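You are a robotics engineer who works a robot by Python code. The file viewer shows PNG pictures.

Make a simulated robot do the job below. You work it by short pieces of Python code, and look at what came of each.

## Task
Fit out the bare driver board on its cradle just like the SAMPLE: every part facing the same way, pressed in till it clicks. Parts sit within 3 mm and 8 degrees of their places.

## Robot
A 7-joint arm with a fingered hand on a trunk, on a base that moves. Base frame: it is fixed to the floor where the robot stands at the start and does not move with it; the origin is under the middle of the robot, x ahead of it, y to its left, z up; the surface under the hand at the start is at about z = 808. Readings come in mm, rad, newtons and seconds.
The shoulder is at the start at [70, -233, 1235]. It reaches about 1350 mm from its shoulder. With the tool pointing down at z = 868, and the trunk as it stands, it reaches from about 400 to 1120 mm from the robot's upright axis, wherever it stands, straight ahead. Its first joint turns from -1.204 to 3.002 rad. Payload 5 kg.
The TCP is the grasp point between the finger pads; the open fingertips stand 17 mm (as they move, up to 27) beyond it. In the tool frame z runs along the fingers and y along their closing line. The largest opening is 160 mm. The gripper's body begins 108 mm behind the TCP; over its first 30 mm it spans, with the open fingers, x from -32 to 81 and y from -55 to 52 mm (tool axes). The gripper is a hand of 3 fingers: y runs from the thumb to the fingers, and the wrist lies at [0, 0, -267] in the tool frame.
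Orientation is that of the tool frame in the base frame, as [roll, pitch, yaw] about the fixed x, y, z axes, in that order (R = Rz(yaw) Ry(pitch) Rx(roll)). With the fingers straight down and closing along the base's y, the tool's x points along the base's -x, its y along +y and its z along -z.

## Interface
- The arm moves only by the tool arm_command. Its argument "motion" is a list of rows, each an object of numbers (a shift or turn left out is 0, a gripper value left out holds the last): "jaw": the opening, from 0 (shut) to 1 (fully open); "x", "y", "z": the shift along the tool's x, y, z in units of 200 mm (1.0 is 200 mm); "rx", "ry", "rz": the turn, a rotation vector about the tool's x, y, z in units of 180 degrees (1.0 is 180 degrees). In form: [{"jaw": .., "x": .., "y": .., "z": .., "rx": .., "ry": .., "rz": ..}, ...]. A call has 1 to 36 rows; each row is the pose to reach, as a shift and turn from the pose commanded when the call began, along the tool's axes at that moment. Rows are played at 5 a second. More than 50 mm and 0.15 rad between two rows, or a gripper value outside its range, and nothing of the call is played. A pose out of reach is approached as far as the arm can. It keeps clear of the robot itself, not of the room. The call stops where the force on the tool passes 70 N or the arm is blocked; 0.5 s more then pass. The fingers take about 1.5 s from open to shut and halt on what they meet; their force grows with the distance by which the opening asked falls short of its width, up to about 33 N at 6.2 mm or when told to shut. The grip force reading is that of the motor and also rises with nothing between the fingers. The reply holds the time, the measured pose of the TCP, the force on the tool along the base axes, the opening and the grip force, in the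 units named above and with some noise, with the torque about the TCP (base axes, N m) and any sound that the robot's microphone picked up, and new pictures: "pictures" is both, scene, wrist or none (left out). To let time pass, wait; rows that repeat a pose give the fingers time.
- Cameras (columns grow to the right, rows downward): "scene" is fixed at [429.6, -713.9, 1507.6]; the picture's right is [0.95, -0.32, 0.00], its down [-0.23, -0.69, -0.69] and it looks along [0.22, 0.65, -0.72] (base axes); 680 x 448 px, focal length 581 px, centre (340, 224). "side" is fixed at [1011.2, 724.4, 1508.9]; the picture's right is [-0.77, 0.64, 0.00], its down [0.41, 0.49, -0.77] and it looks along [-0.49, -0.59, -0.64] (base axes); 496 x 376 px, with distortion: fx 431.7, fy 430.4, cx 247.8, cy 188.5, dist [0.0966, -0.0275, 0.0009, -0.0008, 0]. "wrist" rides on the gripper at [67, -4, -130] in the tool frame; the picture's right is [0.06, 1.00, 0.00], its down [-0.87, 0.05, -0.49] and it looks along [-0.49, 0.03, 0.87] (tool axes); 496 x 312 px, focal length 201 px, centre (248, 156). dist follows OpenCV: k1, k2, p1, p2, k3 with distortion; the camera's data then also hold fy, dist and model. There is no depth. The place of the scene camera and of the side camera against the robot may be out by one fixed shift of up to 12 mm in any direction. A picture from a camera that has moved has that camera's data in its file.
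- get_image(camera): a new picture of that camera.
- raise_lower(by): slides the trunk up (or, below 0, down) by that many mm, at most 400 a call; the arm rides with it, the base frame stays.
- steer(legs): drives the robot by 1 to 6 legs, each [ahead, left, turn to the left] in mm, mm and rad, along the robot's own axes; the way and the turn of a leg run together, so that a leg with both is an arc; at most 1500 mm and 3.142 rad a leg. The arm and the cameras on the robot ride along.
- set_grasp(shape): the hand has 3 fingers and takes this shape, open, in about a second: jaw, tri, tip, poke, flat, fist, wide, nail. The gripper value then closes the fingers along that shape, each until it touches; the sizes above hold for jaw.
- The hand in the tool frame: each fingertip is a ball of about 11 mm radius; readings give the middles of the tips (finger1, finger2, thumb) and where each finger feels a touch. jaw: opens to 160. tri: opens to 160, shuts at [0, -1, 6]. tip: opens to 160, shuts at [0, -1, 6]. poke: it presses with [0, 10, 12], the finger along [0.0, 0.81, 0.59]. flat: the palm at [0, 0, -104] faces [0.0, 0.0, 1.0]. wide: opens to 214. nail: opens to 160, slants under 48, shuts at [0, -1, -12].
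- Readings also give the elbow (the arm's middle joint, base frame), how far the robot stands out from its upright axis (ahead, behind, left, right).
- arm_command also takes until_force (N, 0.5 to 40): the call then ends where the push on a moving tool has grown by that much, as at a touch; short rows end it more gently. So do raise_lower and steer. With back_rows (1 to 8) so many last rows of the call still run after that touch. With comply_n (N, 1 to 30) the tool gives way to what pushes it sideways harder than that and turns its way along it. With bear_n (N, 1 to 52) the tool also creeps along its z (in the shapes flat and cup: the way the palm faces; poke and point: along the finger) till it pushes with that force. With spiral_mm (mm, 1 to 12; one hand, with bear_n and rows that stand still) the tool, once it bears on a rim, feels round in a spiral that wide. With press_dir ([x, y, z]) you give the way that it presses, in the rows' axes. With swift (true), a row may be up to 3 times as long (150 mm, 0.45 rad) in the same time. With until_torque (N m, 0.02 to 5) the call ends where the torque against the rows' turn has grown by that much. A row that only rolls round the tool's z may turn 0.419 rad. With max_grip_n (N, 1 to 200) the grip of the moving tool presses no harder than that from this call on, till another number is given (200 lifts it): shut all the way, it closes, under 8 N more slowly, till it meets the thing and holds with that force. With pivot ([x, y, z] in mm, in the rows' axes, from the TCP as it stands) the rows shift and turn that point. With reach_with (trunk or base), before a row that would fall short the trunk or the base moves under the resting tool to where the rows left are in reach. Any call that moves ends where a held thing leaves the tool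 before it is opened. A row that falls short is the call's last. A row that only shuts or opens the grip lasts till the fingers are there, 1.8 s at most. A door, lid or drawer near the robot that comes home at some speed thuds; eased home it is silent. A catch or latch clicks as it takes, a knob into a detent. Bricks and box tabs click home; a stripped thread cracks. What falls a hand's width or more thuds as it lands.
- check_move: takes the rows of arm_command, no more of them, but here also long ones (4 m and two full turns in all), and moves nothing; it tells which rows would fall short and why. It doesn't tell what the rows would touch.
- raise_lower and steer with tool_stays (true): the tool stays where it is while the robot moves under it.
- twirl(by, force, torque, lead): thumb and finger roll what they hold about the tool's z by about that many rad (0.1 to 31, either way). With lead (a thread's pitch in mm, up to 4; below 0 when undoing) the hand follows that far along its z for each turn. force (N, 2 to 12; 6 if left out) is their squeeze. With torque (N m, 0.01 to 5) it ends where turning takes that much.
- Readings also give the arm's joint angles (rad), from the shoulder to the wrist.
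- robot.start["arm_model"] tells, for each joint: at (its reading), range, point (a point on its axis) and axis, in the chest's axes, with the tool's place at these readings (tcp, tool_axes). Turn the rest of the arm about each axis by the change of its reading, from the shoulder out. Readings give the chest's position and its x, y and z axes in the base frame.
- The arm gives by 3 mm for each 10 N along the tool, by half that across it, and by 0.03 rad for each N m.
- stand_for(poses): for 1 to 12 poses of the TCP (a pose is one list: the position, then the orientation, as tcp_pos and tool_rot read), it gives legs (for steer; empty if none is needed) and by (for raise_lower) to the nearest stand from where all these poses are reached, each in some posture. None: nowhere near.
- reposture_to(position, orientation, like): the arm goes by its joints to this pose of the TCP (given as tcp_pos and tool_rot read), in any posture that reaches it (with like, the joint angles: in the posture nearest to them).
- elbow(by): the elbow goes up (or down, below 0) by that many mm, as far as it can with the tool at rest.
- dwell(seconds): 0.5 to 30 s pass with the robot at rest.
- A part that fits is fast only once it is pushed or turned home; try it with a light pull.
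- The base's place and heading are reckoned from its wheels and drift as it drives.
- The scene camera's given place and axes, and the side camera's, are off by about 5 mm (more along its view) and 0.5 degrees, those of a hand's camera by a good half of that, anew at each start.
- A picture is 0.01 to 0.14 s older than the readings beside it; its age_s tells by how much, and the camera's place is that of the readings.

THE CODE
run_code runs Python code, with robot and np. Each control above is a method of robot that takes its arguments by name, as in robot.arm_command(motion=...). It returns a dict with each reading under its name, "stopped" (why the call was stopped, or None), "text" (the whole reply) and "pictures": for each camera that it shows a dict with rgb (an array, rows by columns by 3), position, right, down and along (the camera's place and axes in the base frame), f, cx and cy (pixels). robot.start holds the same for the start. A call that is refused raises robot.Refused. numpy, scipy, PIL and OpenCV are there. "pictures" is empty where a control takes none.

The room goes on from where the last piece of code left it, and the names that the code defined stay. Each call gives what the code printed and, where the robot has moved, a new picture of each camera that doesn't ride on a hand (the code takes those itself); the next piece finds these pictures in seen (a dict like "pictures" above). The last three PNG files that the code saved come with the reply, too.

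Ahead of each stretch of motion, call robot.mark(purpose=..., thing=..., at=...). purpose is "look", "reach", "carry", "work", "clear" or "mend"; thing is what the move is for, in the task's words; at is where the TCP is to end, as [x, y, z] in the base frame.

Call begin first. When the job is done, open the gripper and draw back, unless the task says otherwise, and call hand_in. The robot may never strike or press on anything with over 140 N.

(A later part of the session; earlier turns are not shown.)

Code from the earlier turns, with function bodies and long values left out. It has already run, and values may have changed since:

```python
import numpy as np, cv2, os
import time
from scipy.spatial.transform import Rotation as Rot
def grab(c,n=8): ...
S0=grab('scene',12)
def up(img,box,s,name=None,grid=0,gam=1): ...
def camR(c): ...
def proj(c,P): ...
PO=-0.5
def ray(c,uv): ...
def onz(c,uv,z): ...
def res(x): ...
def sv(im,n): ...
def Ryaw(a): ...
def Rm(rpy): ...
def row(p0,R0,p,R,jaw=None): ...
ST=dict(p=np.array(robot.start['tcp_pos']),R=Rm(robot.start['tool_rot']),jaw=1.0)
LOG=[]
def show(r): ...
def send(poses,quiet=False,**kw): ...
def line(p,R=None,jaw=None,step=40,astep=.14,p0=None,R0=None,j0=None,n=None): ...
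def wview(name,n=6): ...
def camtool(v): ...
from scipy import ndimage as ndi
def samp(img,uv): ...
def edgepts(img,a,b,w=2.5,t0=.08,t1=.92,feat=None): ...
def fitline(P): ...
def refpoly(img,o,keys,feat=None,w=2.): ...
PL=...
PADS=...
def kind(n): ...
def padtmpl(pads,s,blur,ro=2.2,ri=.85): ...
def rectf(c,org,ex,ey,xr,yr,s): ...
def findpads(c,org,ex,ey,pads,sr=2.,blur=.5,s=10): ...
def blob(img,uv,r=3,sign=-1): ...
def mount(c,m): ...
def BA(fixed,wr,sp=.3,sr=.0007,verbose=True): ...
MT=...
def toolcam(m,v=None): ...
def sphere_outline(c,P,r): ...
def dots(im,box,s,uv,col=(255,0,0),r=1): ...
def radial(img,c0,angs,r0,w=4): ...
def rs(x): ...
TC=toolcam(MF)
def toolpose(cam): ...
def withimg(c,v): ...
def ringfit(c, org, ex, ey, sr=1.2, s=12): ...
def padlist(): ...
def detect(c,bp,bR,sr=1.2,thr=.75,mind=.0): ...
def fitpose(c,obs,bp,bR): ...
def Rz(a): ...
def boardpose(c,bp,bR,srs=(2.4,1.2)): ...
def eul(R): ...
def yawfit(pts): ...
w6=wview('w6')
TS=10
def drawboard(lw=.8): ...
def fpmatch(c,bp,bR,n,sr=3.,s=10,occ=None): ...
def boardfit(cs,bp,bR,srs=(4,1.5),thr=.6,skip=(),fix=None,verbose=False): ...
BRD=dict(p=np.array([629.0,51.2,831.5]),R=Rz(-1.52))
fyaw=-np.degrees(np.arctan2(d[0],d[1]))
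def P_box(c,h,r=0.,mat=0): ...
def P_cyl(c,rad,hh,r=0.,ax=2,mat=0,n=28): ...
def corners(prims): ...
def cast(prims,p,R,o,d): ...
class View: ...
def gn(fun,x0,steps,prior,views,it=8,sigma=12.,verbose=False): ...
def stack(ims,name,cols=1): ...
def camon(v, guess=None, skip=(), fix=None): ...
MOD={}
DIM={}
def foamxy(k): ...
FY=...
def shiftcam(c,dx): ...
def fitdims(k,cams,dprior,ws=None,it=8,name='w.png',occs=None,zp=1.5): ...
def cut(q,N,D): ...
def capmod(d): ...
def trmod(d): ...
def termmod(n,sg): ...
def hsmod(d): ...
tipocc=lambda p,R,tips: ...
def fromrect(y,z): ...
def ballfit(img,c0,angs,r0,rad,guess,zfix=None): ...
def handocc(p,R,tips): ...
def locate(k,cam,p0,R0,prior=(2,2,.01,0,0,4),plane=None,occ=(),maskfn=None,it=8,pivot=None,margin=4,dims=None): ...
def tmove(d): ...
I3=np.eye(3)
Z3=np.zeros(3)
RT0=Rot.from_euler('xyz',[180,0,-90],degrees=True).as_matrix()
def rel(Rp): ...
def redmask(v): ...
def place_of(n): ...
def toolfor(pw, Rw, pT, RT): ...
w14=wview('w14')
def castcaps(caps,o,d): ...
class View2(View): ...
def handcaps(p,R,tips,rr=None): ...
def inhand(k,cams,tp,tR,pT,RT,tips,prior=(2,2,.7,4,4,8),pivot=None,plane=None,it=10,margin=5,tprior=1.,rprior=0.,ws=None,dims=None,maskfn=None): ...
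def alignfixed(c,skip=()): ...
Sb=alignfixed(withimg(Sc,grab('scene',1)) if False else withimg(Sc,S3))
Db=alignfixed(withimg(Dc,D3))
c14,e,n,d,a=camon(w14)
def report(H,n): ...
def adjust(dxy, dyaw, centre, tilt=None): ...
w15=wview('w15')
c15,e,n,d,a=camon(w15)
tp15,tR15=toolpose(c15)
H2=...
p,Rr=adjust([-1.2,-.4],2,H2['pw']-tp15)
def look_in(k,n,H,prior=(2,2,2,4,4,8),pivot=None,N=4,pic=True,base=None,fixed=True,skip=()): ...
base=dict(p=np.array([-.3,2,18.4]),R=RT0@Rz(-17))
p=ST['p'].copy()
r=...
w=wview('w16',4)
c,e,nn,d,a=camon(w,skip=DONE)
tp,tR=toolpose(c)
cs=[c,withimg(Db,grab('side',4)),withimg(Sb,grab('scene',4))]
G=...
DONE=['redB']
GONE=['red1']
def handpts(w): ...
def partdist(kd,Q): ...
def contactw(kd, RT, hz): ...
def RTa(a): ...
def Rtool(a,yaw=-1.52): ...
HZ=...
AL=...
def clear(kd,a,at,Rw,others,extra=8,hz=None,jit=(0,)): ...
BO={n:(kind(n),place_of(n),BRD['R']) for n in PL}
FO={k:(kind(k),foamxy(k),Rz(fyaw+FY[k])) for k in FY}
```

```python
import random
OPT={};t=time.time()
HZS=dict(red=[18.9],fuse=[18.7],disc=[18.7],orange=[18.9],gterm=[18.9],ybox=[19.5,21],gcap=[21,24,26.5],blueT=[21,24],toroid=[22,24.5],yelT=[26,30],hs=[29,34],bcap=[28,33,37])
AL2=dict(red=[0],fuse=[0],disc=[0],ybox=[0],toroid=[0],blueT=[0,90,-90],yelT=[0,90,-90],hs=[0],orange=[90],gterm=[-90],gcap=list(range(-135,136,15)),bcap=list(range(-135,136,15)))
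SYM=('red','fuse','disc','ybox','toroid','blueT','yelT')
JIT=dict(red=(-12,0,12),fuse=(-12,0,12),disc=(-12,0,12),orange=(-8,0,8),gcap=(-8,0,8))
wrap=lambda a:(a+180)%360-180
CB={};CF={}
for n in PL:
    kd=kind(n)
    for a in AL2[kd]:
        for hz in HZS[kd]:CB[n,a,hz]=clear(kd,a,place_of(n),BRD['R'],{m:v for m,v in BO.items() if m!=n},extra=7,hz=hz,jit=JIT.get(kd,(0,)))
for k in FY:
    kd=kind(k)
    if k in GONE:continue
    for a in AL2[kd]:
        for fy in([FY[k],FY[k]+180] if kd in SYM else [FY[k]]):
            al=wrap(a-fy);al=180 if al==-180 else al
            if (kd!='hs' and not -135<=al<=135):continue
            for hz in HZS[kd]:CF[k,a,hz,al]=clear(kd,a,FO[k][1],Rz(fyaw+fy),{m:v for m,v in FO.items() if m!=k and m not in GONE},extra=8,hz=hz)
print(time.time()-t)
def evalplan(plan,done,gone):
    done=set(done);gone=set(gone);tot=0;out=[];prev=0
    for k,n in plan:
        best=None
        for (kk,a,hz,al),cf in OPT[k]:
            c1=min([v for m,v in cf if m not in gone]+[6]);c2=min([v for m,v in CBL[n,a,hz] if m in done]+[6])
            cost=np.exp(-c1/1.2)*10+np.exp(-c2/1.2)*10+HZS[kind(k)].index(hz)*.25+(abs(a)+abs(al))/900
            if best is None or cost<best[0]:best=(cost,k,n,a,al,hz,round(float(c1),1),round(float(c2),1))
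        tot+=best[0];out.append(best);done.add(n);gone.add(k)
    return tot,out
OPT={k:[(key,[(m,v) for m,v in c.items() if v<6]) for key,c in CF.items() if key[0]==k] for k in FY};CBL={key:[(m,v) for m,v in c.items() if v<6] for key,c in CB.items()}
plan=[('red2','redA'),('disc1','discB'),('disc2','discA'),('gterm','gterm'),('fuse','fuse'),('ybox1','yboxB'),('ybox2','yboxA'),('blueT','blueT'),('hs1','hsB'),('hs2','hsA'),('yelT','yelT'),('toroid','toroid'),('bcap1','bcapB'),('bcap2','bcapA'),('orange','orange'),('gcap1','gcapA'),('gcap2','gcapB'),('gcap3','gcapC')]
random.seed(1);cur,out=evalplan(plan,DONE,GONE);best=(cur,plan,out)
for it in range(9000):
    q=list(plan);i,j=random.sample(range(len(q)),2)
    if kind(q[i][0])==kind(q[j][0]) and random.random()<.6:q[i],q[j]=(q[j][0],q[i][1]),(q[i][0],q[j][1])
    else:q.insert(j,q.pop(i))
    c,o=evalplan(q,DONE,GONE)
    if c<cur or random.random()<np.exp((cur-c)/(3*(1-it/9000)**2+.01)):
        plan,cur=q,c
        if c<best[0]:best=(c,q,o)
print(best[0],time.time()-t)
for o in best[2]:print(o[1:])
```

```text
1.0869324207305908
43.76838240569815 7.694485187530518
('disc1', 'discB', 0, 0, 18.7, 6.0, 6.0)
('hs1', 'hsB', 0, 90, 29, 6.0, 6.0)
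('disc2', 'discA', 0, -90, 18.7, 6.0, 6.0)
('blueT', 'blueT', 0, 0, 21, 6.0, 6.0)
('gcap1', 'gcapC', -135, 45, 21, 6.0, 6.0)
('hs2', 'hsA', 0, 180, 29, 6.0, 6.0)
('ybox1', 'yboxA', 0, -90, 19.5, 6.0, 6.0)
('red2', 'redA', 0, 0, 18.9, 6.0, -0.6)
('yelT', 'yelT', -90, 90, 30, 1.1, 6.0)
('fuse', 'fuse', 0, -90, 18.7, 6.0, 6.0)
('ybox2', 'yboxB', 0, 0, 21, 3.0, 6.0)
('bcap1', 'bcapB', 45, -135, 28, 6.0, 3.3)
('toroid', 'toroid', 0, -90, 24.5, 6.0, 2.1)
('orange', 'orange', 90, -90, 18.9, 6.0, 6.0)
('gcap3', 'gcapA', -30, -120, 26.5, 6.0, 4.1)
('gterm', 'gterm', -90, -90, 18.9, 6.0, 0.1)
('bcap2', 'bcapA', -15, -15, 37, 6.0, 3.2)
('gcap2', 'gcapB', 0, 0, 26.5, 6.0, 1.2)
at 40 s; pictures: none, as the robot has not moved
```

```python
src3=r'''
def primpts(q):
    if len(q['N'])>60 or (len(q['N']) in(18,30,33)):
        ax=int(np.argmax([abs(q['h'][(i+1)%3]-q['h'][(i+2)%3])<1e-6 for i in range(3)]));t=np.linspace(0,2*np.pi,16,endpoint=False);o=[]
        for s in(-1,1):
            P=np.zeros((16,3));P[:,ax]=s;P[:,(ax+1)%3]=np.cos(t)*1.02;P[:,(ax+2)%3]=np.sin(t)*1.02;o.append(q['c']+P*q['h'])
        return np.vstack(o)
    return corners([q])
def silmask(c,items,dil=2):
    H,W=c['rgb'].shape[:2];m=np.zeros((H,W),np.uint8);Rc=camR(c)
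    for kd,p,R in items:
        for q in MOD[kd](DIM[kd]):
            P=p+primpts(q)@R.T
            if ((P-c['position'])@Rc[:,2]).min()<15:continue
            cv2.fillConvexPoly(m,cv2.convexHull(np.round(proj(c,P)*8).astype(np.int32)),1,shift=3)
    return ndi.binary_dilation(m,iterations=dil) if dil else m>0
_UV=np.stack(np.meshgrid(np.arange(496),np.arange(312)),-1).reshape(-1,2)
def handmask(tips):
    caps=[(i,(a,b,r+2.5)) for i,(a,b,r) in handcaps(Z3,I3,tips)]
    for i,(x,y) in enumerate(((15,36),(-15,36),(0,-40))):caps.append((i,(caps[2*i+1][1][1],np.array([x,y,-108.]),17 if i<2 else 21)))
    d=ray(TC,_UV);d/=np.linalg.norm(d,axis=1)[:,None]
    m=np.isfinite(castcaps(caps,TC['position'],d)[0]).reshape(312,496);m[280:]=True;return m
def rendertex(c,bp,bR,ss=3):
    H,W=c['rgb'].shape[:2];Rc=camR(c)
    K=np.array([[c['f']*ss,0,(c['cx']+PO+.5)*ss-.5],[0,c['f']*ss,(c['cy']+PO+.5)*ss-.5],[0,0,1]])
    A=np.c_[Rc.T@bR[:,1]/TS,Rc.T@bR[:,0]/TS,Rc.T@(bp-65*bR[:,0]-130*bR[:,1]-c['position'])]
    T=cv2.warpPerspective(TEXB,K@A,(W*ss,H*ss),flags=cv2.INTER_LINEAR)
    return cv2.resize(T,(W,H),interpolation=cv2.INTER_AREA)
CAMOFF=np.array([.4,.3,.6])
def camloc(v,tips,items,pic=None,c0=None):
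    c=c0 or shiftcam(mount(v,MT),CAMOFF);bp,bR=BRD['p'],BRD['R'];c00=c
    I=v['rgbf'][...,0].astype(float);G=v['rgbf'][...,1];hm=handmask(tips)
    x=np.zeros(6);cen=toolpose(c)[0]-[0,0,25]
    def cam(x):
        Q=Rot.from_rotvec(x[3:]).as_matrix();q=dict(c00);q['position']=cen+Q@(c00['position']-cen)+x[:3];q['right'],q['down'],q['along']=(Q@camR(c00)).T;return q
    for k,sg in enumerate((2.2,2.2,1.6,1.2,.8,.6,.6,.6)):
        c=cam(x);d=ray(c,_UV);t=((bp-c['position'])@bR[:,2])/(d@bR[:,2]);X=c['position']+t[:,None]*d;q=(X-bp)@bR
        m=((t>0)&(np.abs(q[:,0])<63)&(np.abs(q[:,1])<127.5)).reshape(312,496)&~hm&~silmask(c,items,3 if k<3 else 2);m[:2]=m[:,:2]=m[:,-2:]=False
        T=rendertex(c,bp,bR).astype(float);T=ndi.gaussian_filter(T,.5);T=T+.45*(T-ndi.gaussian_filter(T,1.2))
        mf=m*1.;gf=lambda a,s:ndi.gaussian_filter(a*mf,s)/np.maximum(ndi.gaussian_filter(mf,s),1e-3)
        band=lambda a:gf(a,sg)-gf(a,sg*1.5+2)
        Ib=band(I);Tb=band(T);g=np.clip((gf(Ib*Tb,9)+.002*60)/(gf(Tb*Tb,9)+.002),15,260)
        gy,gx=np.gradient(T);gx=band(gx);gy=band(gy)
        sel=(m&(np.hypot(gx,gy)>.004/sg)).ravel();P=X[sel];u0=proj(c,P);J=[]
        for i in range(6):
            e=np.zeros(6);e[i]=.1 if i<3 else .001;du=(proj(cam(x+e),P)-u0)/e[i];J.append(-g.ravel()[sel]*(gx.ravel()[sel]*du[:,0]+gy.ravel()[sel]*du[:,1]))
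        J=np.array(J).T;r=(Ib-g*Tb).ravel()[sel];s=max(1.48*np.median(np.abs(r)),.3);w=1/(1+(r/(2.5*s))**2)/(s*s*(4+8*sg*sg))
        Pr=np.diag(1/np.array([1.5,1.5,1.,.003,.003,.003])**2);Hs=J.T@(J*w[:,None])+Pr
        x=x+np.linalg.solve(Hs,J.T@(r*w)-Pr@x)
    c=cam(x);sd=np.sqrt(np.diag(np.linalg.inv(Hs)));ncc=np.corrcoef(Ib.ravel()[sel],(g*Tb).ravel()[sel])[0,1]
    if pic:
        im=up(v['rgbf']*np.where(m,1,.6)[...,None],(0,0,496,312),3,None,0,.7);Tu=cv2.resize(rendertex(c,bp,bR,6),None,fx=3,fy=3,interpolation=cv2.INTER_CUBIC)
        im[(Tu>.42)&(cv2.resize(m.astype(np.uint8),None,fx=3,fy=3,interpolation=cv2.INTER_NEAREST)>0)]=(255,0,0);sv(im,pic)
    return c,'shift %s turn %s sd %s n %d ncc %.2f'%(x[:3],np.degrees(x[3:]),sd[:3],sel.sum(),ncc)
'''
open('fitlib3.py','w').write(src3);exec(src3)
# refine the places not yet seen from close, and add the two inscriptions to the drawing
for v,c in((w14,c14),(w15,c15)):
    print([(n,m[2].round(2).tolist(),round(float(m[1]),2)) for n in PL for m in[fpmatch(c,BRD['p'],BRD['R'],n,1.5)] if m and m[1]>.6])
    ob=detect(c,BRD['p'],BRD['R']);print({k:((onz(c,u,BRD['p'][2])[0]-BRD['p'])@BRD['R'])[:2].round(2).tolist() for k,u in ob.items() if k[0] in('gcapA','gcapC','orange','gcapB')})
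c6=withimg(TC,w6);b6=boardpose(c6,np.array([-.24,-.69,2.12]),Rot.from_euler('xyz',[179.86,-.83,-90.16],degrees=True).as_matrix())
print([(n,m[2].round(2).tolist()) for n in PL for m in[fpmatch(c6,b6[0],b6[1],n,1.5)] if m and m[1]>.6])
```

```text
[('gcapA', [0.0, 0.2], 0.94), ('redA', [0.0, 0.0], 0.87), ('bcapA', [-0.1, -0.1], 0.92), ('yboxA', [-0.1, 0.2], 0.91), ('discA', [0.0, -0.1], 0.78), ('gcapB', [0.0, -0.1], 0.95), ('hsA', [0.1, 0.0], 0.93), ('hsB', [0.1, -0.1], 0.92)]
{('gcapA', 0): [-44.0, -104.67], ('gcapA', 1): [-44.08, -99.75], ('orange', 0): [-3.75, -110.25], ('orange', 1): [3.92, -110.25], ('gcapB', 0): [0.08, -76.78], ('gcapB', 1): [0.08, -71.7], ('gcapC', 0): [44.08, -100.75], ('gcapC', 1): [44.08, -95.75]}
[('gcapA', [0.0, 0.2], 0.94), ('redA', [-0.1, 0.0], 0.85), ('bcapA', [-0.1, -0.1], 0.93), ('yboxA', [0.0, 0.2], 0.91), ('discA', [0.0, -0.1], 0.79), ('gcapB', [0.0, -0.1], 0.96), ('hsA', [0.1, 0.0], 0.93), ('hsB', [0.1, -0.1], 0.92)]
{('gcapA', 0): [-44.0, -104.75], ('gcapA', 1): [-44.0, -99.67], ('orange', 0): [-3.83, -110.33], ('orange', 1): [3.83, -110.25], ('gcapB', 0): [0.08, -76.78], ('gcapB', 1): [0.08, -71.7], ('gcapC', 0): [44.08, -100.83], ('gcapC', 1): [44.08, -95.83]}
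[('redA', [0.0, -0.1]), ('redB', [-0.1, 0.0]), ('blueT', [-0.1, 0.0]), ('bcapA', [-0.2, 0.0]), ('yboxA', [-0.2, 0.3]), ('discA', [-0.2, 0.3]), ('gcapB', [-0.1, -0.1]), ('yelT', [-0.1, -0.1]), ('bcapB', [-0.1, 0.0]), ('toroid', [0.0, 0.1]), ('discB', [-0.1, 0.3]), ('hsA', [-0.1, 0.0]), ('hsB', [0.0, 0.0]), ('yboxB', [0.0, 0.2]), ('fuse', [0.1, 0.2]), ('gterm', [0.1, 0.1])]
at 40 s; pictures: none, as the robot has not moved
```

```python
PL.update(gcapA=(-44,-102.25),gcapC=(44,-98.3),orange=(0,-110.25),yboxA=(-44,74.2),discA=(-44,108.2),discB=(0,104.2),fuse=(44,68.15),gterm=(42,104.35),yboxB=(44,29.9),toroid=(0,64.05))
TEX=drawboard()
def addtext(c,bp,bR,xr,yr):
    im,vs,us=rectf(c,bp,bR[:,0],bR[:,1],xr,yr,TS);a=im[...,0];bg=np.percentile(a,15);a=np.clip((a-bg)/(np.percentile(a,97)-bg),0,1.1)
    i=int(round((vs[0]+65)*TS));j=int(round((us[0]+130)*TS));TEX[i:i+a.shape[0],j:j+a.shape[1]]=a
addtext(c15,BRD['p'],BRD['R'],(-23,-13.5),(-127,-89));addtext(c6,b6[0],b6[1],(55.6,64),(84,123))
TEXB=ndi.gaussian_filter(TEX,1.)
def items_board(): return [(kind(n),place_of(n),BRD['R']) for n in DONE]
t=time.time()
for v,c,tp_ in((w14,c14,[[14.8,9.8,5],[-15,11.5,6.2],[.8,-10.8,4.3]]),(w15,c15,[[14.8,9.8,5],[-15,11.5,6.2],[.8,-10.8,4.3]])):
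    c2,msg=camloc(v,tp_,[('red',place_of('redB')+[0,0,8],BRD['R'])]);print(msg,toolpose(c2)[0],toolpose(c)[0],eul(toolpose(c2)[1]))
    c2,msg=camloc(v,tp_,[(kind(n),place_of(n),BRD['R']) for n in PL],pic='w.png');print('  all masked',msg,toolpose(c2)[0])
print(time.time()-t)
BO={n:(kind(n),place_of(n),BRD['R']) for n in PL}
def clear2(kd,a,at,Rw,others,extra,hz,jit=(0,)):
    A=clear(kd,a,at,Rw,others,extra=extra,hz=hz,jit=jit);B=clear(kd,a,at,Rw,others,extra=-2.5,hz=hz,jit=jit)
    return {m:min(A[m],B[m]) for m in A}
for (n,a,hz) in CB:CB[n,a,hz]=clear2(kind(n),a,place_of(n),BRD['R'],{m:v for m,v in BO.items() if m!=n},6.5,hz,JIT.get(kind(n),(0,)))
CBL={key:[(m,v) for m,v in c.items() if v<6] for key,c in CB.items()}
def search(plan,N=12000,seed=1):
    random.seed(seed);cur,out=evalplan(plan,DONE,GONE);best=(cur,plan,out)
    for it in range(N):
        q=list(plan);i,j=random.sample(range(len(q)),2)
        if kind(q[i][0])==kind(q[j][0]) and random.random()<.6:q[i],q[j]=(q[j][0],q[i][1]),(q[i][0],q[j][1])
        else:q.insert(j,q.pop(i))
        c,o=evalplan(q,DONE,GONE)
        if c<cur or random.random()<np.exp((cur-c)/(4*(1-it/N)**2+.01)):
            plan,cur=q,c
            if c<best[0]:best=(c,q,o)
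    return best
bs=[search(best[1],seed=s) for s in range(3)];print([b[0] for b in bs]);best=min(bs,key=lambda b:b[0])
for o in best[2]:print(o[1:])
```

```text
shift [ 0.56  0.7  -0.11] turn [-0.02  0.15 -0.08] sd [0.01 0.01 0.04] n 13790 ncc 0.92 [585.38  11.66 860.58] [585.39  11.69 860.49] [179.79  -0.04 -77.76]
  all masked shift [0.54 0.72 0.02] turn [-0.07  0.06 -0.08] sd [0.02 0.01 0.06] n 4965 ncc 0.95 [585.33  11.7  860.71]
shift [-0.46  0.18  0.7 ] turn [-0.03  0.13 -0.07] sd [0.01 0.01 0.04] n 13954 ncc 0.92 [586.92  10.01 857.31] [586.91  10.   857.22] [179.72   0.12 -75.71]
  all masked shift [-0.45  0.2   0.75] turn [-0.14 -0.03 -0.07] sd [0.01 0.01 0.06] n 5006 ncc 0.95 [586.85  10.08 857.35]
4.744445562362671
[np.float64(187.43620605787703), np.float64(187.43620605787703), np.float64(187.43620605787703)]
('blueT', 'blueT', 0, 0, 21, 6.0, 6.0)
('red2', 'redA', 0, 0, 18.9, 6.0, -3.3)
('gcap1', 'gcapC', -135, 45, 21, 6.0, 6.0)
('disc1', 'discB', 0, 0, 18.7, 6.0, 6.0)
('fuse', 'fuse', 0, -90, 18.7, 6.0, 6.0)
('hs1', 'hsB', 0, 90, 29, 6.0, 6.0)
('disc2', 'discA', 0, -90, 18.7, 6.0, 6.0)
('hs2', 'hsA', 0, 180, 29, 6.0, 6.0)
('ybox1', 'yboxB', 0, -90, 19.5, 6.0, 6.0)
('ybox2', 'yboxA', 0, 0, 21, 3.0, 4.8)
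('yelT', 'yelT', -90, 90, 30, 1.1, 6.0)
('bcap1', 'bcapB', 45, -135, 28, 6.0, 3.3)
('gcap3', 'gcapA', -30, -120, 26.5, 6.0, 2.3)
('toroid', 'toroid', 0, -90, 24.5, 6.0, 2.2)
('gterm', 'gterm', -90, -90, 18.9, 6.0, 0.1)
('bcap2', 'bcapA', -15, -15, 37, 6.0, 2.0)
('orange', 'orange', 90, -90, 18.9, 6.0, 6.0)
('gcap2', 'gcapB', 0, 0, 24, 6.0, 1.1)
at 40 s; pictures: w.png
```

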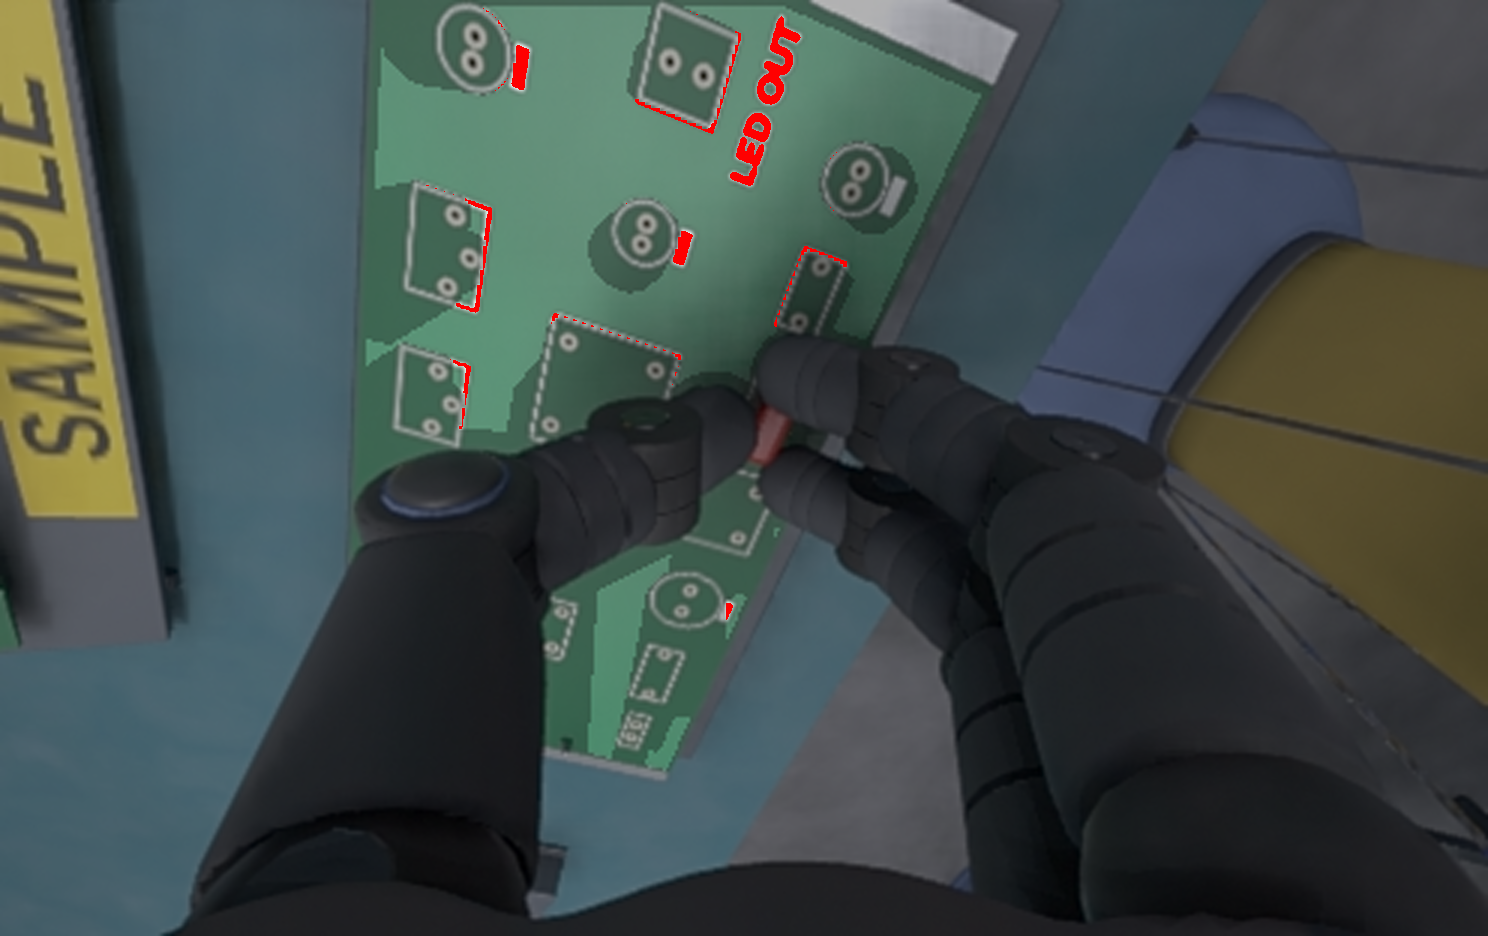

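```python
src4=r'''
def items_foam(): return {k:(kind(k),FPOS.get(k,foamxy(k)),Rz(fyaw+FY[k])) for k in FY if k not in GONE}
def obstacles(but=None):
    o={'f_'+k:v for k,v in items_foam().items() if k!=but};o.update({n:(kind(n),place_of(n),BRD['R']) for n in DONE if n!=but});return o
def gripspec(kd,a,hz,twist=0.):
    RT=RTa(a)@Rz(twist);ys=np.arange(45,-8,-.02)
    def con(x0):
        o=[]
        for x,r,z,sg in((15,10.9,6,1),(-15,10.9,6,1),(0,11.8,5,-1)):
            dd=partdist(kd,np.c_[x-x0+0*ys,sg*ys,z-hz+0*ys]@RT)-r;i=np.nonzero(dd<0)[0];o.append(ys[i[0]] if len(i) else -8)
        return o
    x0=min(np.arange(-4,4.01,.1),key=lambda x:abs(con(x)[0]-con(x)[1])+.01*abs(x));o=con(x0);f=(o[0]+o[1])/2;w=f+o[2]-22.7
    return dict(RT=RT,pT=np.array([x0,10.9+w/2-f,hz]),w=w,kd=kd)
def yawof(R):return np.degrees(np.arctan2(R[1,0],R[0,0]))
def alpha(R):return wrap(268.5-yawof(R))
def gap(poses,held=None,but=None,w0=None):
    O=obstacles(but);best=(99,None,None);pp=ST['p'];jw=ST['jaw']*160 if w0 is None else w0;Rp=ST['R']
    for i,(p,R,j) in enumerate(poses):
        if j is not None:jw=j*160
        P,Rr=handpts(jw)
        if held is not None:
            C=corners(MOD[held['kd']](DIM[held['kd']]));C=np.vstack([C,[[q[0],q[1],-7] for q in PADS[held['kd']]]]);P=np.vstack([P,held['pT']+C@held['RT'].T]);Rr=np.r_[Rr,np.zeros(len(C))]
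        for t in(.25,.5,.75,1):
            W=pp+(p-pp)*t+P@(Rp@Rot.from_rotvec(Rot.from_matrix(Rp.T@R).as_rotvec()*t).as_matrix()).T
            for n,(k2,p2,R2) in O.items():
                if np.linalg.norm((p2-p)[:2])>150:continue
                d=(partdist(k2,(W-p2)@R2)-Rr).min()
                if d<best[0]:best=(round(float(d),1),n,i)
        pp=p;Rp=R
    return best
def arc(p1,R1,zs,z0,z1,jaw=None,first=(4,),last=(4,),a1=None,a0=None,step=42):
    # straight up to z0, over at height zs, straight down from z1; the turn is made on the upper part
    p0=ST['p'];R0=ST['R'];p1=np.array(p1,float);A=np.r_[p0[:2],max(z0,p0[2])];B=np.r_[p1[:2],max(z1,p1[2])]
    L=np.linalg.norm((B-A)[:2]);u=np.r_[(B-A)[:2]/L,0];rr=min(45,L/2);zs=max(zs,A[2],B[2]);t=np.linspace(0,1,60)[:,None]
    bez=lambda a,b,c:(1-t)**2*a+2*t*(1-t)*b+t*t*c
    At=np.r_[A[:2],zs];Bt=np.r_[B[:2],zs];C=np.vstack([bez(A,At,At+u*rr),bez(Bt-u*rr,Bt,B)]);s=np.r_[0,np.cumsum(np.linalg.norm(np.diff(C,axis=0),axis=1))]
    a0=alpha(R0) if a0 is None else a0;a1=alpha(R1) if a1 is None else a1;da=a1-a0
    Rz0=lambda a:Rot.from_euler('z',a,degrees=True).as_matrix();res=Rot.from_matrix((R0@Rz0(da)).T@R1).as_rotvec()
    n=int(max(np.ceil(s[-1]/step*1.18),np.ceil((np.radians(abs(da))+np.linalg.norm(res))/.146),3));f=np.arange(1,n+1)/n;g=f-.18*np.sin(2*np.pi*f)/(2*np.pi)
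    def vert(a,b,fs):
        d=b-a;zz=[z for z in fs if z<d-2];z=zz[-1] if zz else 0;m=int(np.ceil((d-z)/22)) if d>.5 else 0
        return zz+[z+(d-z)*(i+1)/m for i in range(m)]
    P=[(p0+[0,0,z],R0,None) for z in vert(p0[2],A[2],first)];j0=ST['jaw']
    for i,(fi,gi) in enumerate(zip(f,g)):
        P.append((np.array([np.interp(gi*s[-1],s,C[:,k]) for k in range(3)]),R0@Rz0(da*fi)@Rot.from_rotvec(res*fi).as_matrix(),jaw if i==1 else None))
    zz=vert(p1[2],B[2],last)[:-1][::-1]+([0] if B[2]>p1[2]+.5 else [])
    return P+[(p1+[0,0,z],R1,None) for z in zz]
def sendlong(P,**kw):
    # a turn is given from the call's start, so a call may hold less than half a turn
    while True:
        n=0
        while n<min(len(P),36) and np.linalg.norm(Rot.from_matrix(ST['R'].T@P[n][1]).as_rotvec())<np.pi*.999 and (n==0 or tot<np.pi*.999):
            tot=sum(np.linalg.norm(Rot.from_matrix(a.T@b).as_rotvec()) for a,b in zip([ST['R']]+[q[1] for q in P[:n+1]],[q[1] for q in P[:n+2]]));n+=1
        r=send(P[:n],quiet=n<len(P),**kw);P=P[n:]
        if not P or r['stopped']:
            if P:show(r)
            return r
def topnear(a,b,but=None,rad=85):
    z=[BRD['p'][2]+8]
    for n,(kd,p,R) in obstacles(but).items():
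        d=(b-a)[:2];t=np.clip((p-a)[:2]@d/max(d@d,1e-6),0,1)
        if np.linalg.norm((p-a)[:2]-t*d)<rad:z.append(p[2]+corners(MOD[kd](DIM[kd]))[:,2].max())
    return max(z)
def planarc(p1,R1,held,own0,own1,jaw=None,a1=None,need=4,but=None,first=(4,),last=(4,)):
    low=max(18.6,held['pT'][2]+7) if held else 18.6
    zs=topnear(ST['p'],np.array(p1),but)+low+9
    for up0 in np.arange(0,40,5):
        z0=min(max(own0,ST['p'][2])+up0,zs);z1=min(max(own1,p1[2])+up0,zs)
        P=arc(p1,R1,max(zs,z0+6,z1+6),z0,z1,jaw,a1=a1,first=first,last=last)
        ends=min(gap(P[:1],held,but)[0],gapat(P[-1],held,but,jaw),need)
        g=gap(P,held,but)
        if g[0]>=ends-.3:break
    print('path rows',len(P),'top',round(zs),'gap',g);return P
def gapat(pose,held,but,jaw):
    s=dict(ST);ST['p'],ST['R']=pose[0],pose[1];g=gap([(pose[0],pose[1],jaw)],held,but)[0];ST.update(s);return g
def height(kd):return corners(MOD[kd](DIM[kd]))[:,2].max()
J={}
def reach(k,n,a,al,hz,thing,twist=0,extra=8,above=3,go=True):
    kd=kind(k);g=gripspec(kd,a,hz,twist);Rw=Rz(fyaw+a-al);pw=FPOS.get(k,foamxy(k))
    J.clear();J.update(k=k,n=n,g=g,Rw=Rw,pw=pw,thing=thing,al=al-(-twist),a=a,kd=kd,open=max(g['w'],4)+extra)
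    tp,tR=toolfor(pw,Rw,g['pT'],g['RT']);print('grip',g['pT'],'w',round(g['w'],1),'tcp',tp,'alpha',round(alpha(tR)))
    own0=place_of(DONE[-1])[2]+height(kind(DONE[-1]))+20
    P=planarc(tp+[0,0,above],tR,None,own0,pw[2]+height(kd)+19,J['open']/160,a1=J['al'],but=k,first=(5,),last=(5,))
    if not go:return P
    robot.mark(purpose='reach',thing=thing,at=[float(x) for x in tp]);J['r']=sendlong(P);return seefoam()
def seefoam(N=4,prior=(2,2,.4,0,0,4)):
    v=wview(J['k']+'_f',N);c=shiftcam(mount(v,MT),CAMOFF);tp,tR=toolpose(c);tips=J['r']['fingertips']
    H=inhand(J['k'],[c],tp,tR,tR.T@(J['pw']-tp),tR.T@J['Rw'],tips,prior=prior,it=9);H['tp']=tp;H['tR']=tR;H['c']=c
    print('foam: part in tool',H['p'],'want',J['g']['pT'],'yaw off',np.degrees(Rot.from_matrix(J['g']['RT'].T@H['R']).as_rotvec()),'e',round(H['e'],1),'tips',H['tips'][:,:2].ravel(),'world',H['pw']-J['pw'])
    J['Hf']=H;ST['p']=tp.copy();stack([H['V'][0].pic()],'s.png');up(v['rgbf'],(0,0,496,312),3,'w.png',20,.7);return H
def grasp(w,force=10,yawfix=0.):
    H=J['Hf'];g=J['g'];p=tmove(H['p']-g['pT']);R=Rz(yawfix)@ST['R']
    J['r']=r=send([(p,R,None),(p,R,None),(p,R,w/160),(p,R,w/160)],max_grip_n=force);print(r['fingertips']);J['wc']=w
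    v=wview(J['k']+'_g',3);J['vg']=v
def seegrip(prior=(2,2,.4,2,2,6)):
    v=J['vg'];g=J['g'];H=inhand(J['k'],[withimg(TC,v)],Z3,I3,g['pT'],g['RT'],J['r']['fingertips'],prior=prior,pivot=(0,0,g['pT'][2]-6),it=9)
    print('gripped: in tool',H['p'],'turn',np.degrees(Rot.from_matrix(g['RT'].T@H['R']).as_rotvec()),'e',round(H['e'],1),'tips',H['tips'][:,:2].ravel());J['H']=H;stack([H['V'][0].pic()],'d.png');return H
def carry(above=15,pT=None,RT=None,go=True):
    g=J['g'];n=J['n'];pT=g['pT'] if pT is None else pT;RT=g['RT'] if RT is None else RT
    tp,tR=toolfor(place_of(n)+[0,0,above],BRD['R'],pT,RT)
    if J['k'] not in GONE:GONE.append(J['k'])
    P=planarc(tp,tR,dict(kd=J['kd'],pT=pT,RT=RT),ST['p'][2]+14,tp[2]+5,None,first=(2.5,7),last=(3,)) if True else None
    if not go:return P
    robot.mark(purpose='carry',thing=J['thing'],at=[float(x) for x in tp-[0,0,above]]);J['r']=r=sendlong(P);print(r['fingertips'])
    J['base']=dict(p=pT,R=RT)
def seeboard(prior=(2,2,.5,3,3,8),base=None,fixed=True,N=4,tips=None,dz=10):
    n=J['n'];v=wview(n+'_b%d'%len(LOG),N);b=base or J['base'];tips=J['r']['fingertips'] if tips is None else tips
    c0=shiftcam(mount(v,MT),CAMOFF);tp,tR=toolpose(c0)
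    c,msg=camloc(v,tips,items_board()+[(J['kd'],tp+tR@b['p'],tR@b['R'])]);tp,tR=toolpose(c);print('cam',msg,'| tool',tp,'cmd err',tp-ST['p'])
    cs=[c]
    if fixed is True:fixed='ds'
    if fixed and 'd' in fixed:cs.append(withimg(Db,grab('side',N)))
    if fixed and 's' in fixed:cs.append(withimg(Sb,grab('scene',N)))
    H=inhand(J['k'],cs,tp,tR,b['p'],b['R'],tips,prior=prior,pivot=(0,0,b['p'][2]-6),plane=(BRD['p'],BRD['R']));H.update(tp=tp,tR=tR,cs=cs,v=v)
    J['H']=H;ST['p']=tp.copy();tell(H);stack([q.pic() for q in H['V']],'s.png');return H
def legoff(H):
    return BRD['R'].T@(H['pw']+H['Rw']@[0,0,-6.5]-place_of(J['n'])),np.degrees(Rot.from_matrix(BRD['R'].T@H['Rw']).as_rotvec())
def tell(H):
    d,a=legoff(H);print('part in tool',H['p'],np.degrees(Rot.from_matrix(J['g']['RT'].T@H['R']).as_rotvec()),'sd',H['sd'],'e',round(H['e'],1),'\n  LEGS off',d,'turn',a)
def aim(H,tilt=0.,d=None,a=None):
    d0,a0=legoff(H);d=d0 if d is None else np.array(d,float);a=a0 if a is None else np.array(a,float)
    cen=H['pw']+H['Rw']@[0,0,-6.5]-H['tp'];p,R=adjust(-d[:2],-a[2],cen,tilt=-a[:2]*tilt);return p,R,d0[2]
def lower(H,to=1.5,**kw):
    p,R,h=aim(H,**kw);n=max(2,int(np.ceil(np.linalg.norm(Rot.from_matrix(ST['R'].T@R).as_rotvec())/.1)));dz=h-to
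    P=line(p-[0,0,dz*.5],R,n=n-1)+[(p-[0,0,dz],R,None)];J['r']=send(P)
def insert(H,force=5,over=1.2,**kw):
    p,R,h=aim(H,**kw);robot.mark(purpose='work',thing=J['thing'],at=[float(x) for x in p-[0,0,h+6.5]])
    zs=[0,max(h-.3,.3)];zs+=list(np.linspace(zs[-1],h+6.5+over,7)[1:])
    J['r']=r=send([(p-[0,0,z],R,None) for z in zs],until_force=force);print(r['fingertips']);return r
def where():
    v=wview('last',3);b=J['H'];c0=shiftcam(mount(v,MT),CAMOFF);tp,tR=toolpose(c0)
    c,msg=camloc(v,J['r']['fingertips'],items_board()+[(J['kd'],tp+tR@b['p'],tR@b['R'])]);tp,tR=toolpose(c);ST['p']=tp.copy()
    print('tool',tp,'part seat over board',BRD['R'].T@(tp+tR@b['p']-place_of(J['n'])));J['cw']=c;return tp
def release(extra=6.5):
    w=max(J['g']['w'],3)+extra;p=ST['p'].copy();robot.mark(purpose='clear',thing=J['thing'],at=[float(x) for x in p+[0,0,30]])
    J['r']=send([(p+[0,0,.3],ST['R'],w/160),(p+[0,0,.6],ST['R'],w/160)])
    if J['n'] not in DONE:DONE.append(J['n'])
'''
open('fitlib4.py','w').write(src4);exec(src4)
FPOS={k:foamxy(k)+[.25,-.45,0] for k in FY}
ST['p']=np.array([586.85,9.49,872.38])
P=reach('red2','redA',0,0,18.9,'red film capacitor',twist=-8,go=False)
for p,R,j in P:print(p,round(alpha(R),1),j)
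print(robot.check_move(motion=[row(ST['p'],ST['R'],*q) for q in P])['text'])
```

```text
grip [-1.   1.2 18.9] w 5.4 tcp [ 684.62 -350.23  832.9 ] alpha -8
path rows 13 top 877 gap (10.7, 'f_bcap2', 7)
[594.18 -17.47 878.11] -17.3 None
[602.41 -47.77 878.38] -16.4 0.08399999999993957
[611.49 -81.18 878.38] -15.5 None
[ 621.5  -117.99  878.38] -14.6 None
[ 632.21 -157.4   878.38] -13.7 None
[ 643.18 -197.77  878.38] -12.8 None
[ 653.89 -237.17  878.38] -11.8 None
[ 663.9  -273.98  878.38] -10.9 None
[ 672.98 -307.4   878.38] -10.0 None
[ 680.98 -336.85  872.4 ] -9.1 None
[ 684.62 -350.23  848.2 ] -8.2 None
[ 684.62 -350.23  840.9 ] -8.2 None
[ 684.62 -350.23  835.9 ] -8.2 None
every row is in reach
fingertips at the last pose, as now bent (base frame): [[665.0, -367.0, 829.0], [662.0, -337.0, 830.0], [704.0, -347.0, 831.0]]
at 40 s; pictures: scene, side
```

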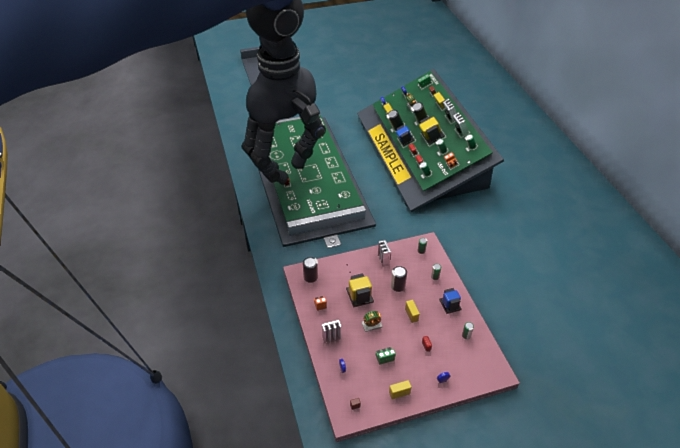

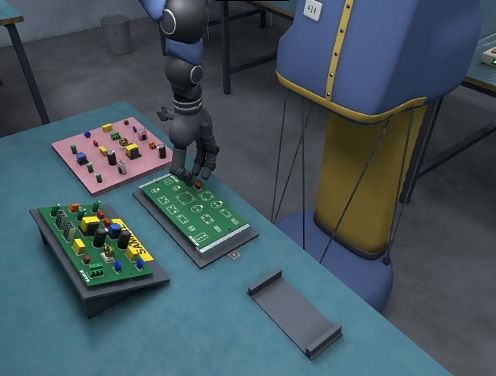

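```python
src4=src4.replace("s[-1]/step*1.18","s[-1]/step*1.4").replace("g=f-.18*","g=f-.4*").replace("step=42):","step=47):").replace("pw[2]+height(kd)+19,","pw[2]+height(kd)+24,")
exec(src4)
H=reach('red2','redA',0,0,18.9,'red film capacitor',twist=-8)
```

```text
grip [-1.   1.2 18.9] w 5.4 tcp [ 684.62 -350.23  832.9 ] alpha -8
path rows 14 top 877 gap (10.7, 'f_bcap2', 7)
t 42.9 tcp [683.8, -350.9, 835.9] err [-0.82 -0.67  0.  ] rot err deg [-0.16  0.04 -0.28] F [-0.2, 0.4, 0.4] T [0.0, 0.03, 0.01] w 13.6 ff 0.1 stop None
   | joints allow a turn about the tool's z of: [3.665, -2.269]
foam: part in tool [ 0.37  0.02 20.62] want [-1.   1.2 18.9] yaw off [ 0.32 -0.03  2.13] e 4.2 tips [ 13.69  16.32 -14.61  16.8    0.37 -19.1 ] world [-0.27 -1.59 -0.02]
at 43 s; pictures: scene, side, s.png, w.png
```

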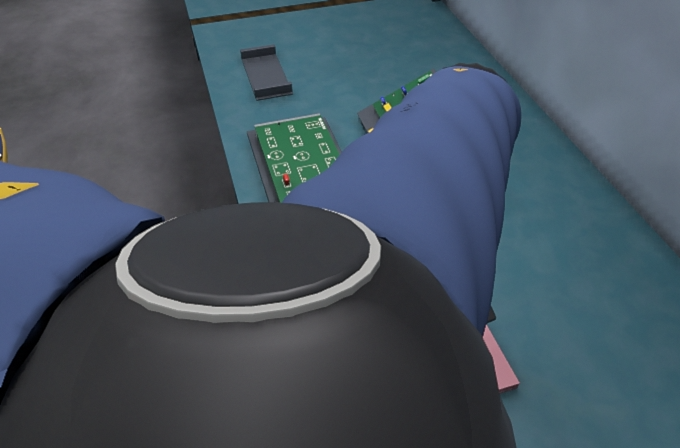

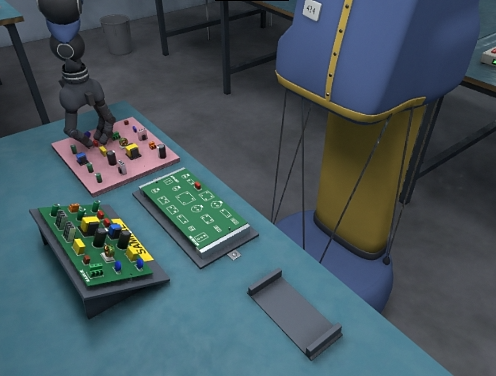

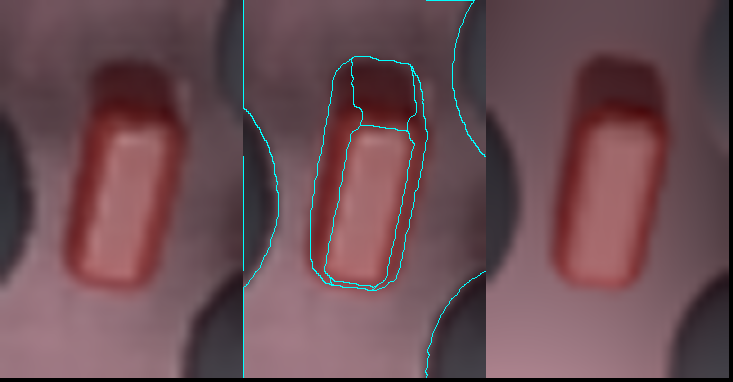

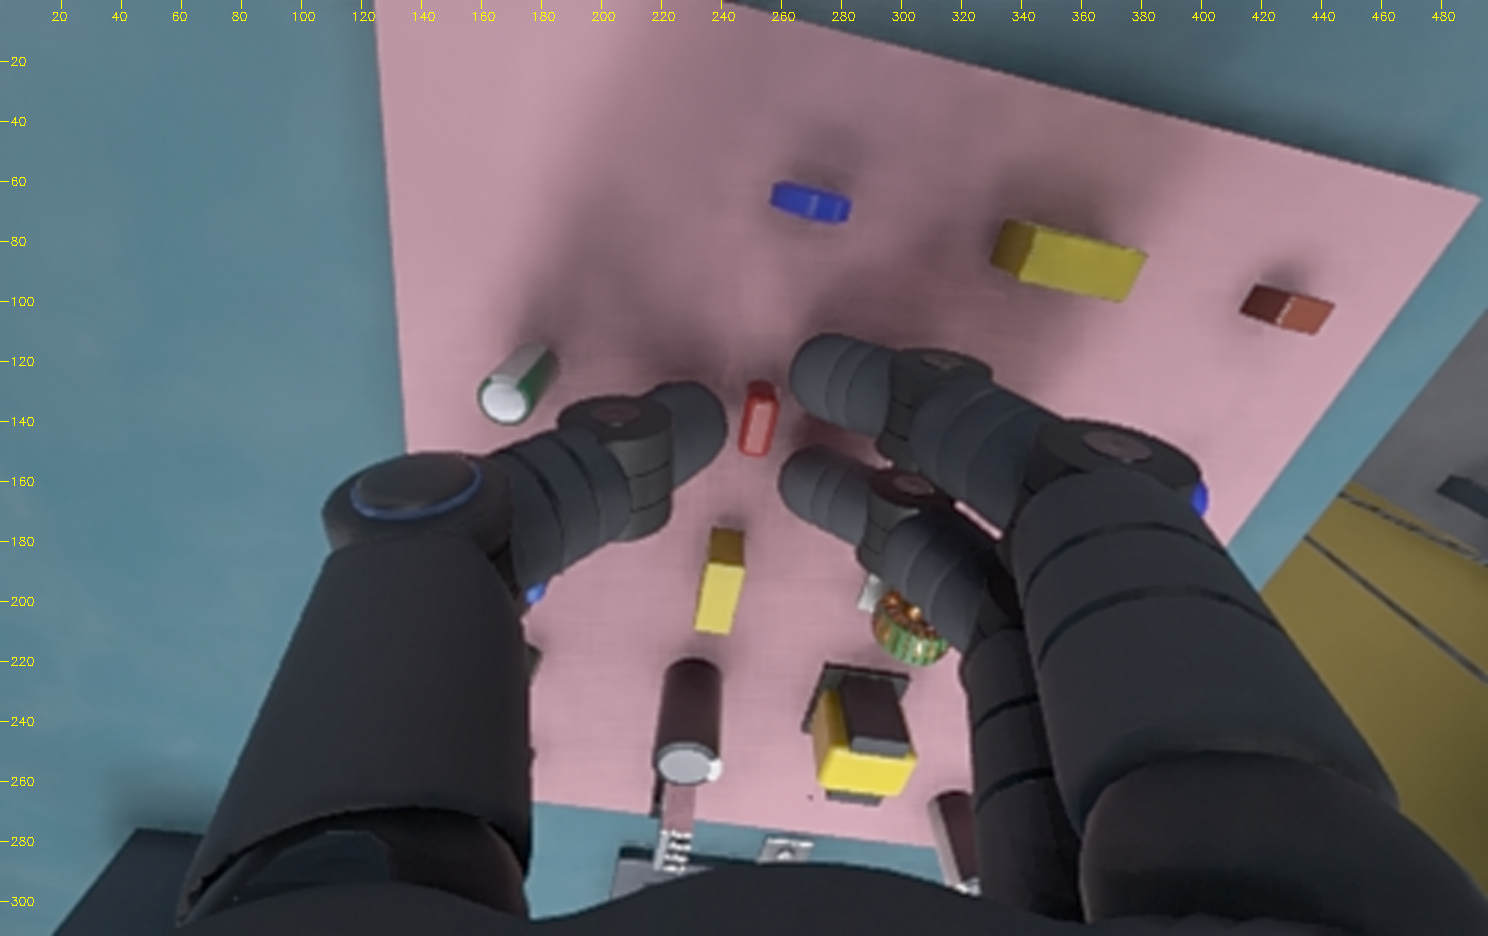

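```python
print(J['r']['elbow'],np.linalg.norm(np.array(J['r']['elbow'])-S0['position']),J['r']['joint angles'])
grasp(2.2);H=seegrip()
up(J['vg']['rgbf'],(205,100,305,185),8,'w.png',10,.6)
```

```text
[429.2, -648.7, 1366.7] 155.25466176575821 [1.988, 0.876, -2.239, 1.99, -1.164, 0.098, -0.639]
t 44.9 tcp [685.3, -351.6, 833.7] err [0.94 0.1  0.82] rot err deg [-0.16  0.04 -0.28] F [1.4, -0.4, 0.0] T [0.01, -0.03, 0.04] w 1.8 ff 8.1 stop None
   | mean force: [0.27, 0.06, 0.32]
   | touch: [[6.3, 6.3, 5.0], [-11.5, 4.9, 6.0], [-1.8, -2.2, 5.6]]
   | joints allow a turn about the tool's z of: [3.665, -2.269]
[[14.9, 8.9, 5.3], [-15.2, 12.7, 5.8], [-0.4, -11.5, 5.0]]
gripped: in tool [-1.32  2.37 19.08] turn [-0.54  3.65 -7.64] e 3.5 tips [ 15.45   8.12 -15.26  11.5    0.22 -12.36]
at 45 s; pictures: scene, side, d.png, w.png
```

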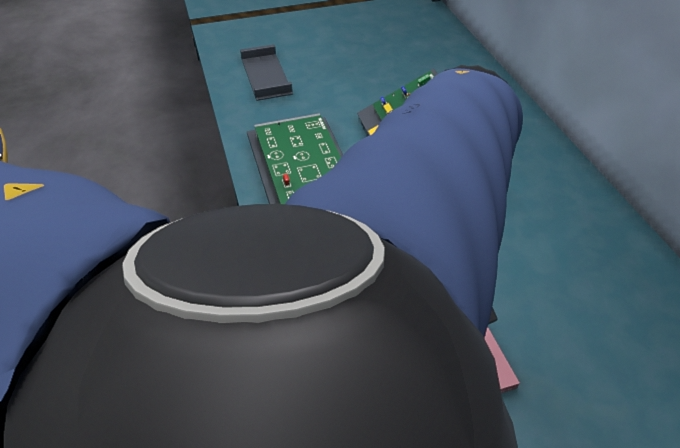

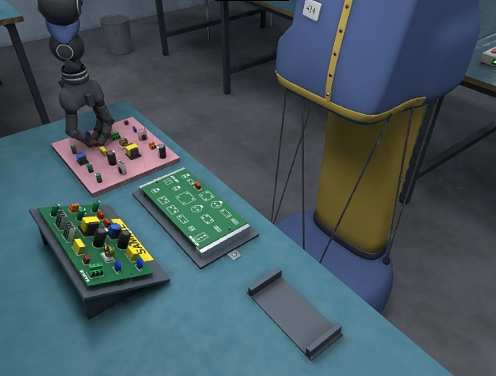

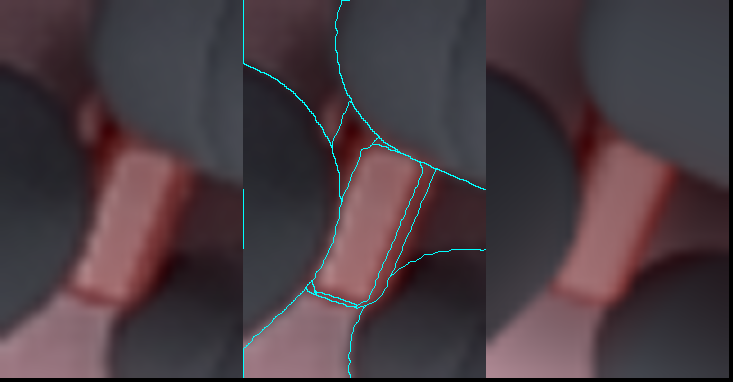

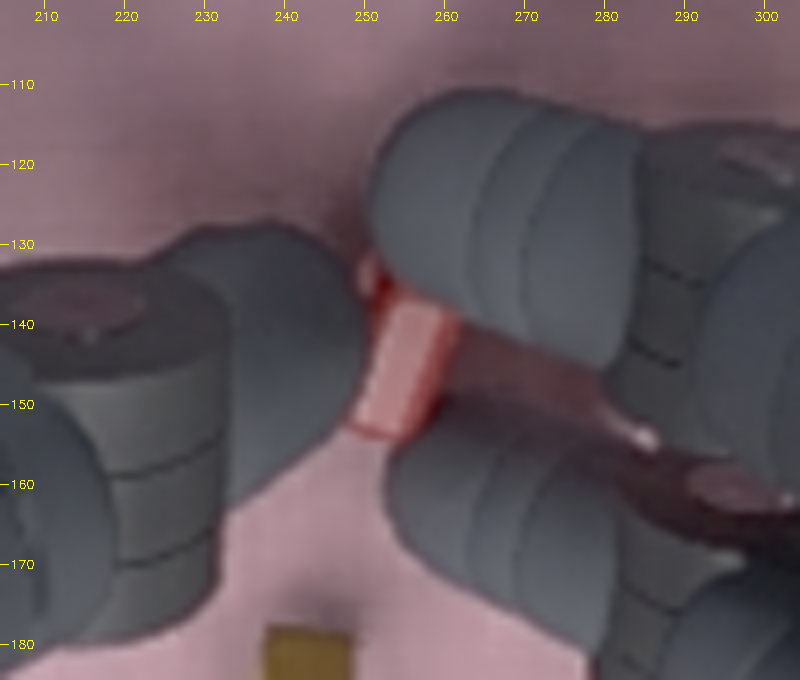

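```python
RTn=J['g']['RT']@Rz(-8)
carry(above=12,pT=np.array([-1.2,2.1,18.9]),RT=RTn)
H=seeboard();up(H['v']['rgbf'],(205,100,305,185),8,'w.png',10,.6)
```

```text
path rows 16 top 884 gap (7.8, 'redB', 15)
t 48.6 tcp [586.1, -20.4, 864.2] err [0.72 2.04 1.8 ] rot err deg [-0.14  0.14 -0.01] F [-0.2, 0.3, 0.3] T [0.0, 0.01, -0.01] w 0.9 ff 9.8 stop None
   | touch: [[7.2, 4.7, 4.7], [-12.1, 4.2, 5.8], [-3.9, -2.0, 4.7]]
   | joints allow a turn about the tool's z of: [3.142, -2.967]
[[14.4, 8.1, 5.6], [-15.2, 12.7, 5.8], [0.5, -9.1, 4.0]]
cam shift [ 1.72 -0.95 -0.34] turn [-0.08  0.07  0.02] sd [0.02 0.02 0.08] n 9281 ncc 0.91 | tool [585.62 -22.1  862.53] cmd err [0.24 0.35 0.13]
part in tool [-2.19  3.02 19.44] [  0.41   1.28 -15.34] sd [0.11 0.16 0.23 1.69 1.39 0.82] e 3.5 
  LEGS off [-1.17  1.    5.1 ] turn [ 0.09  1.51 -7.37]
at 49 s; pictures: scene, side, s.png, w.png
```

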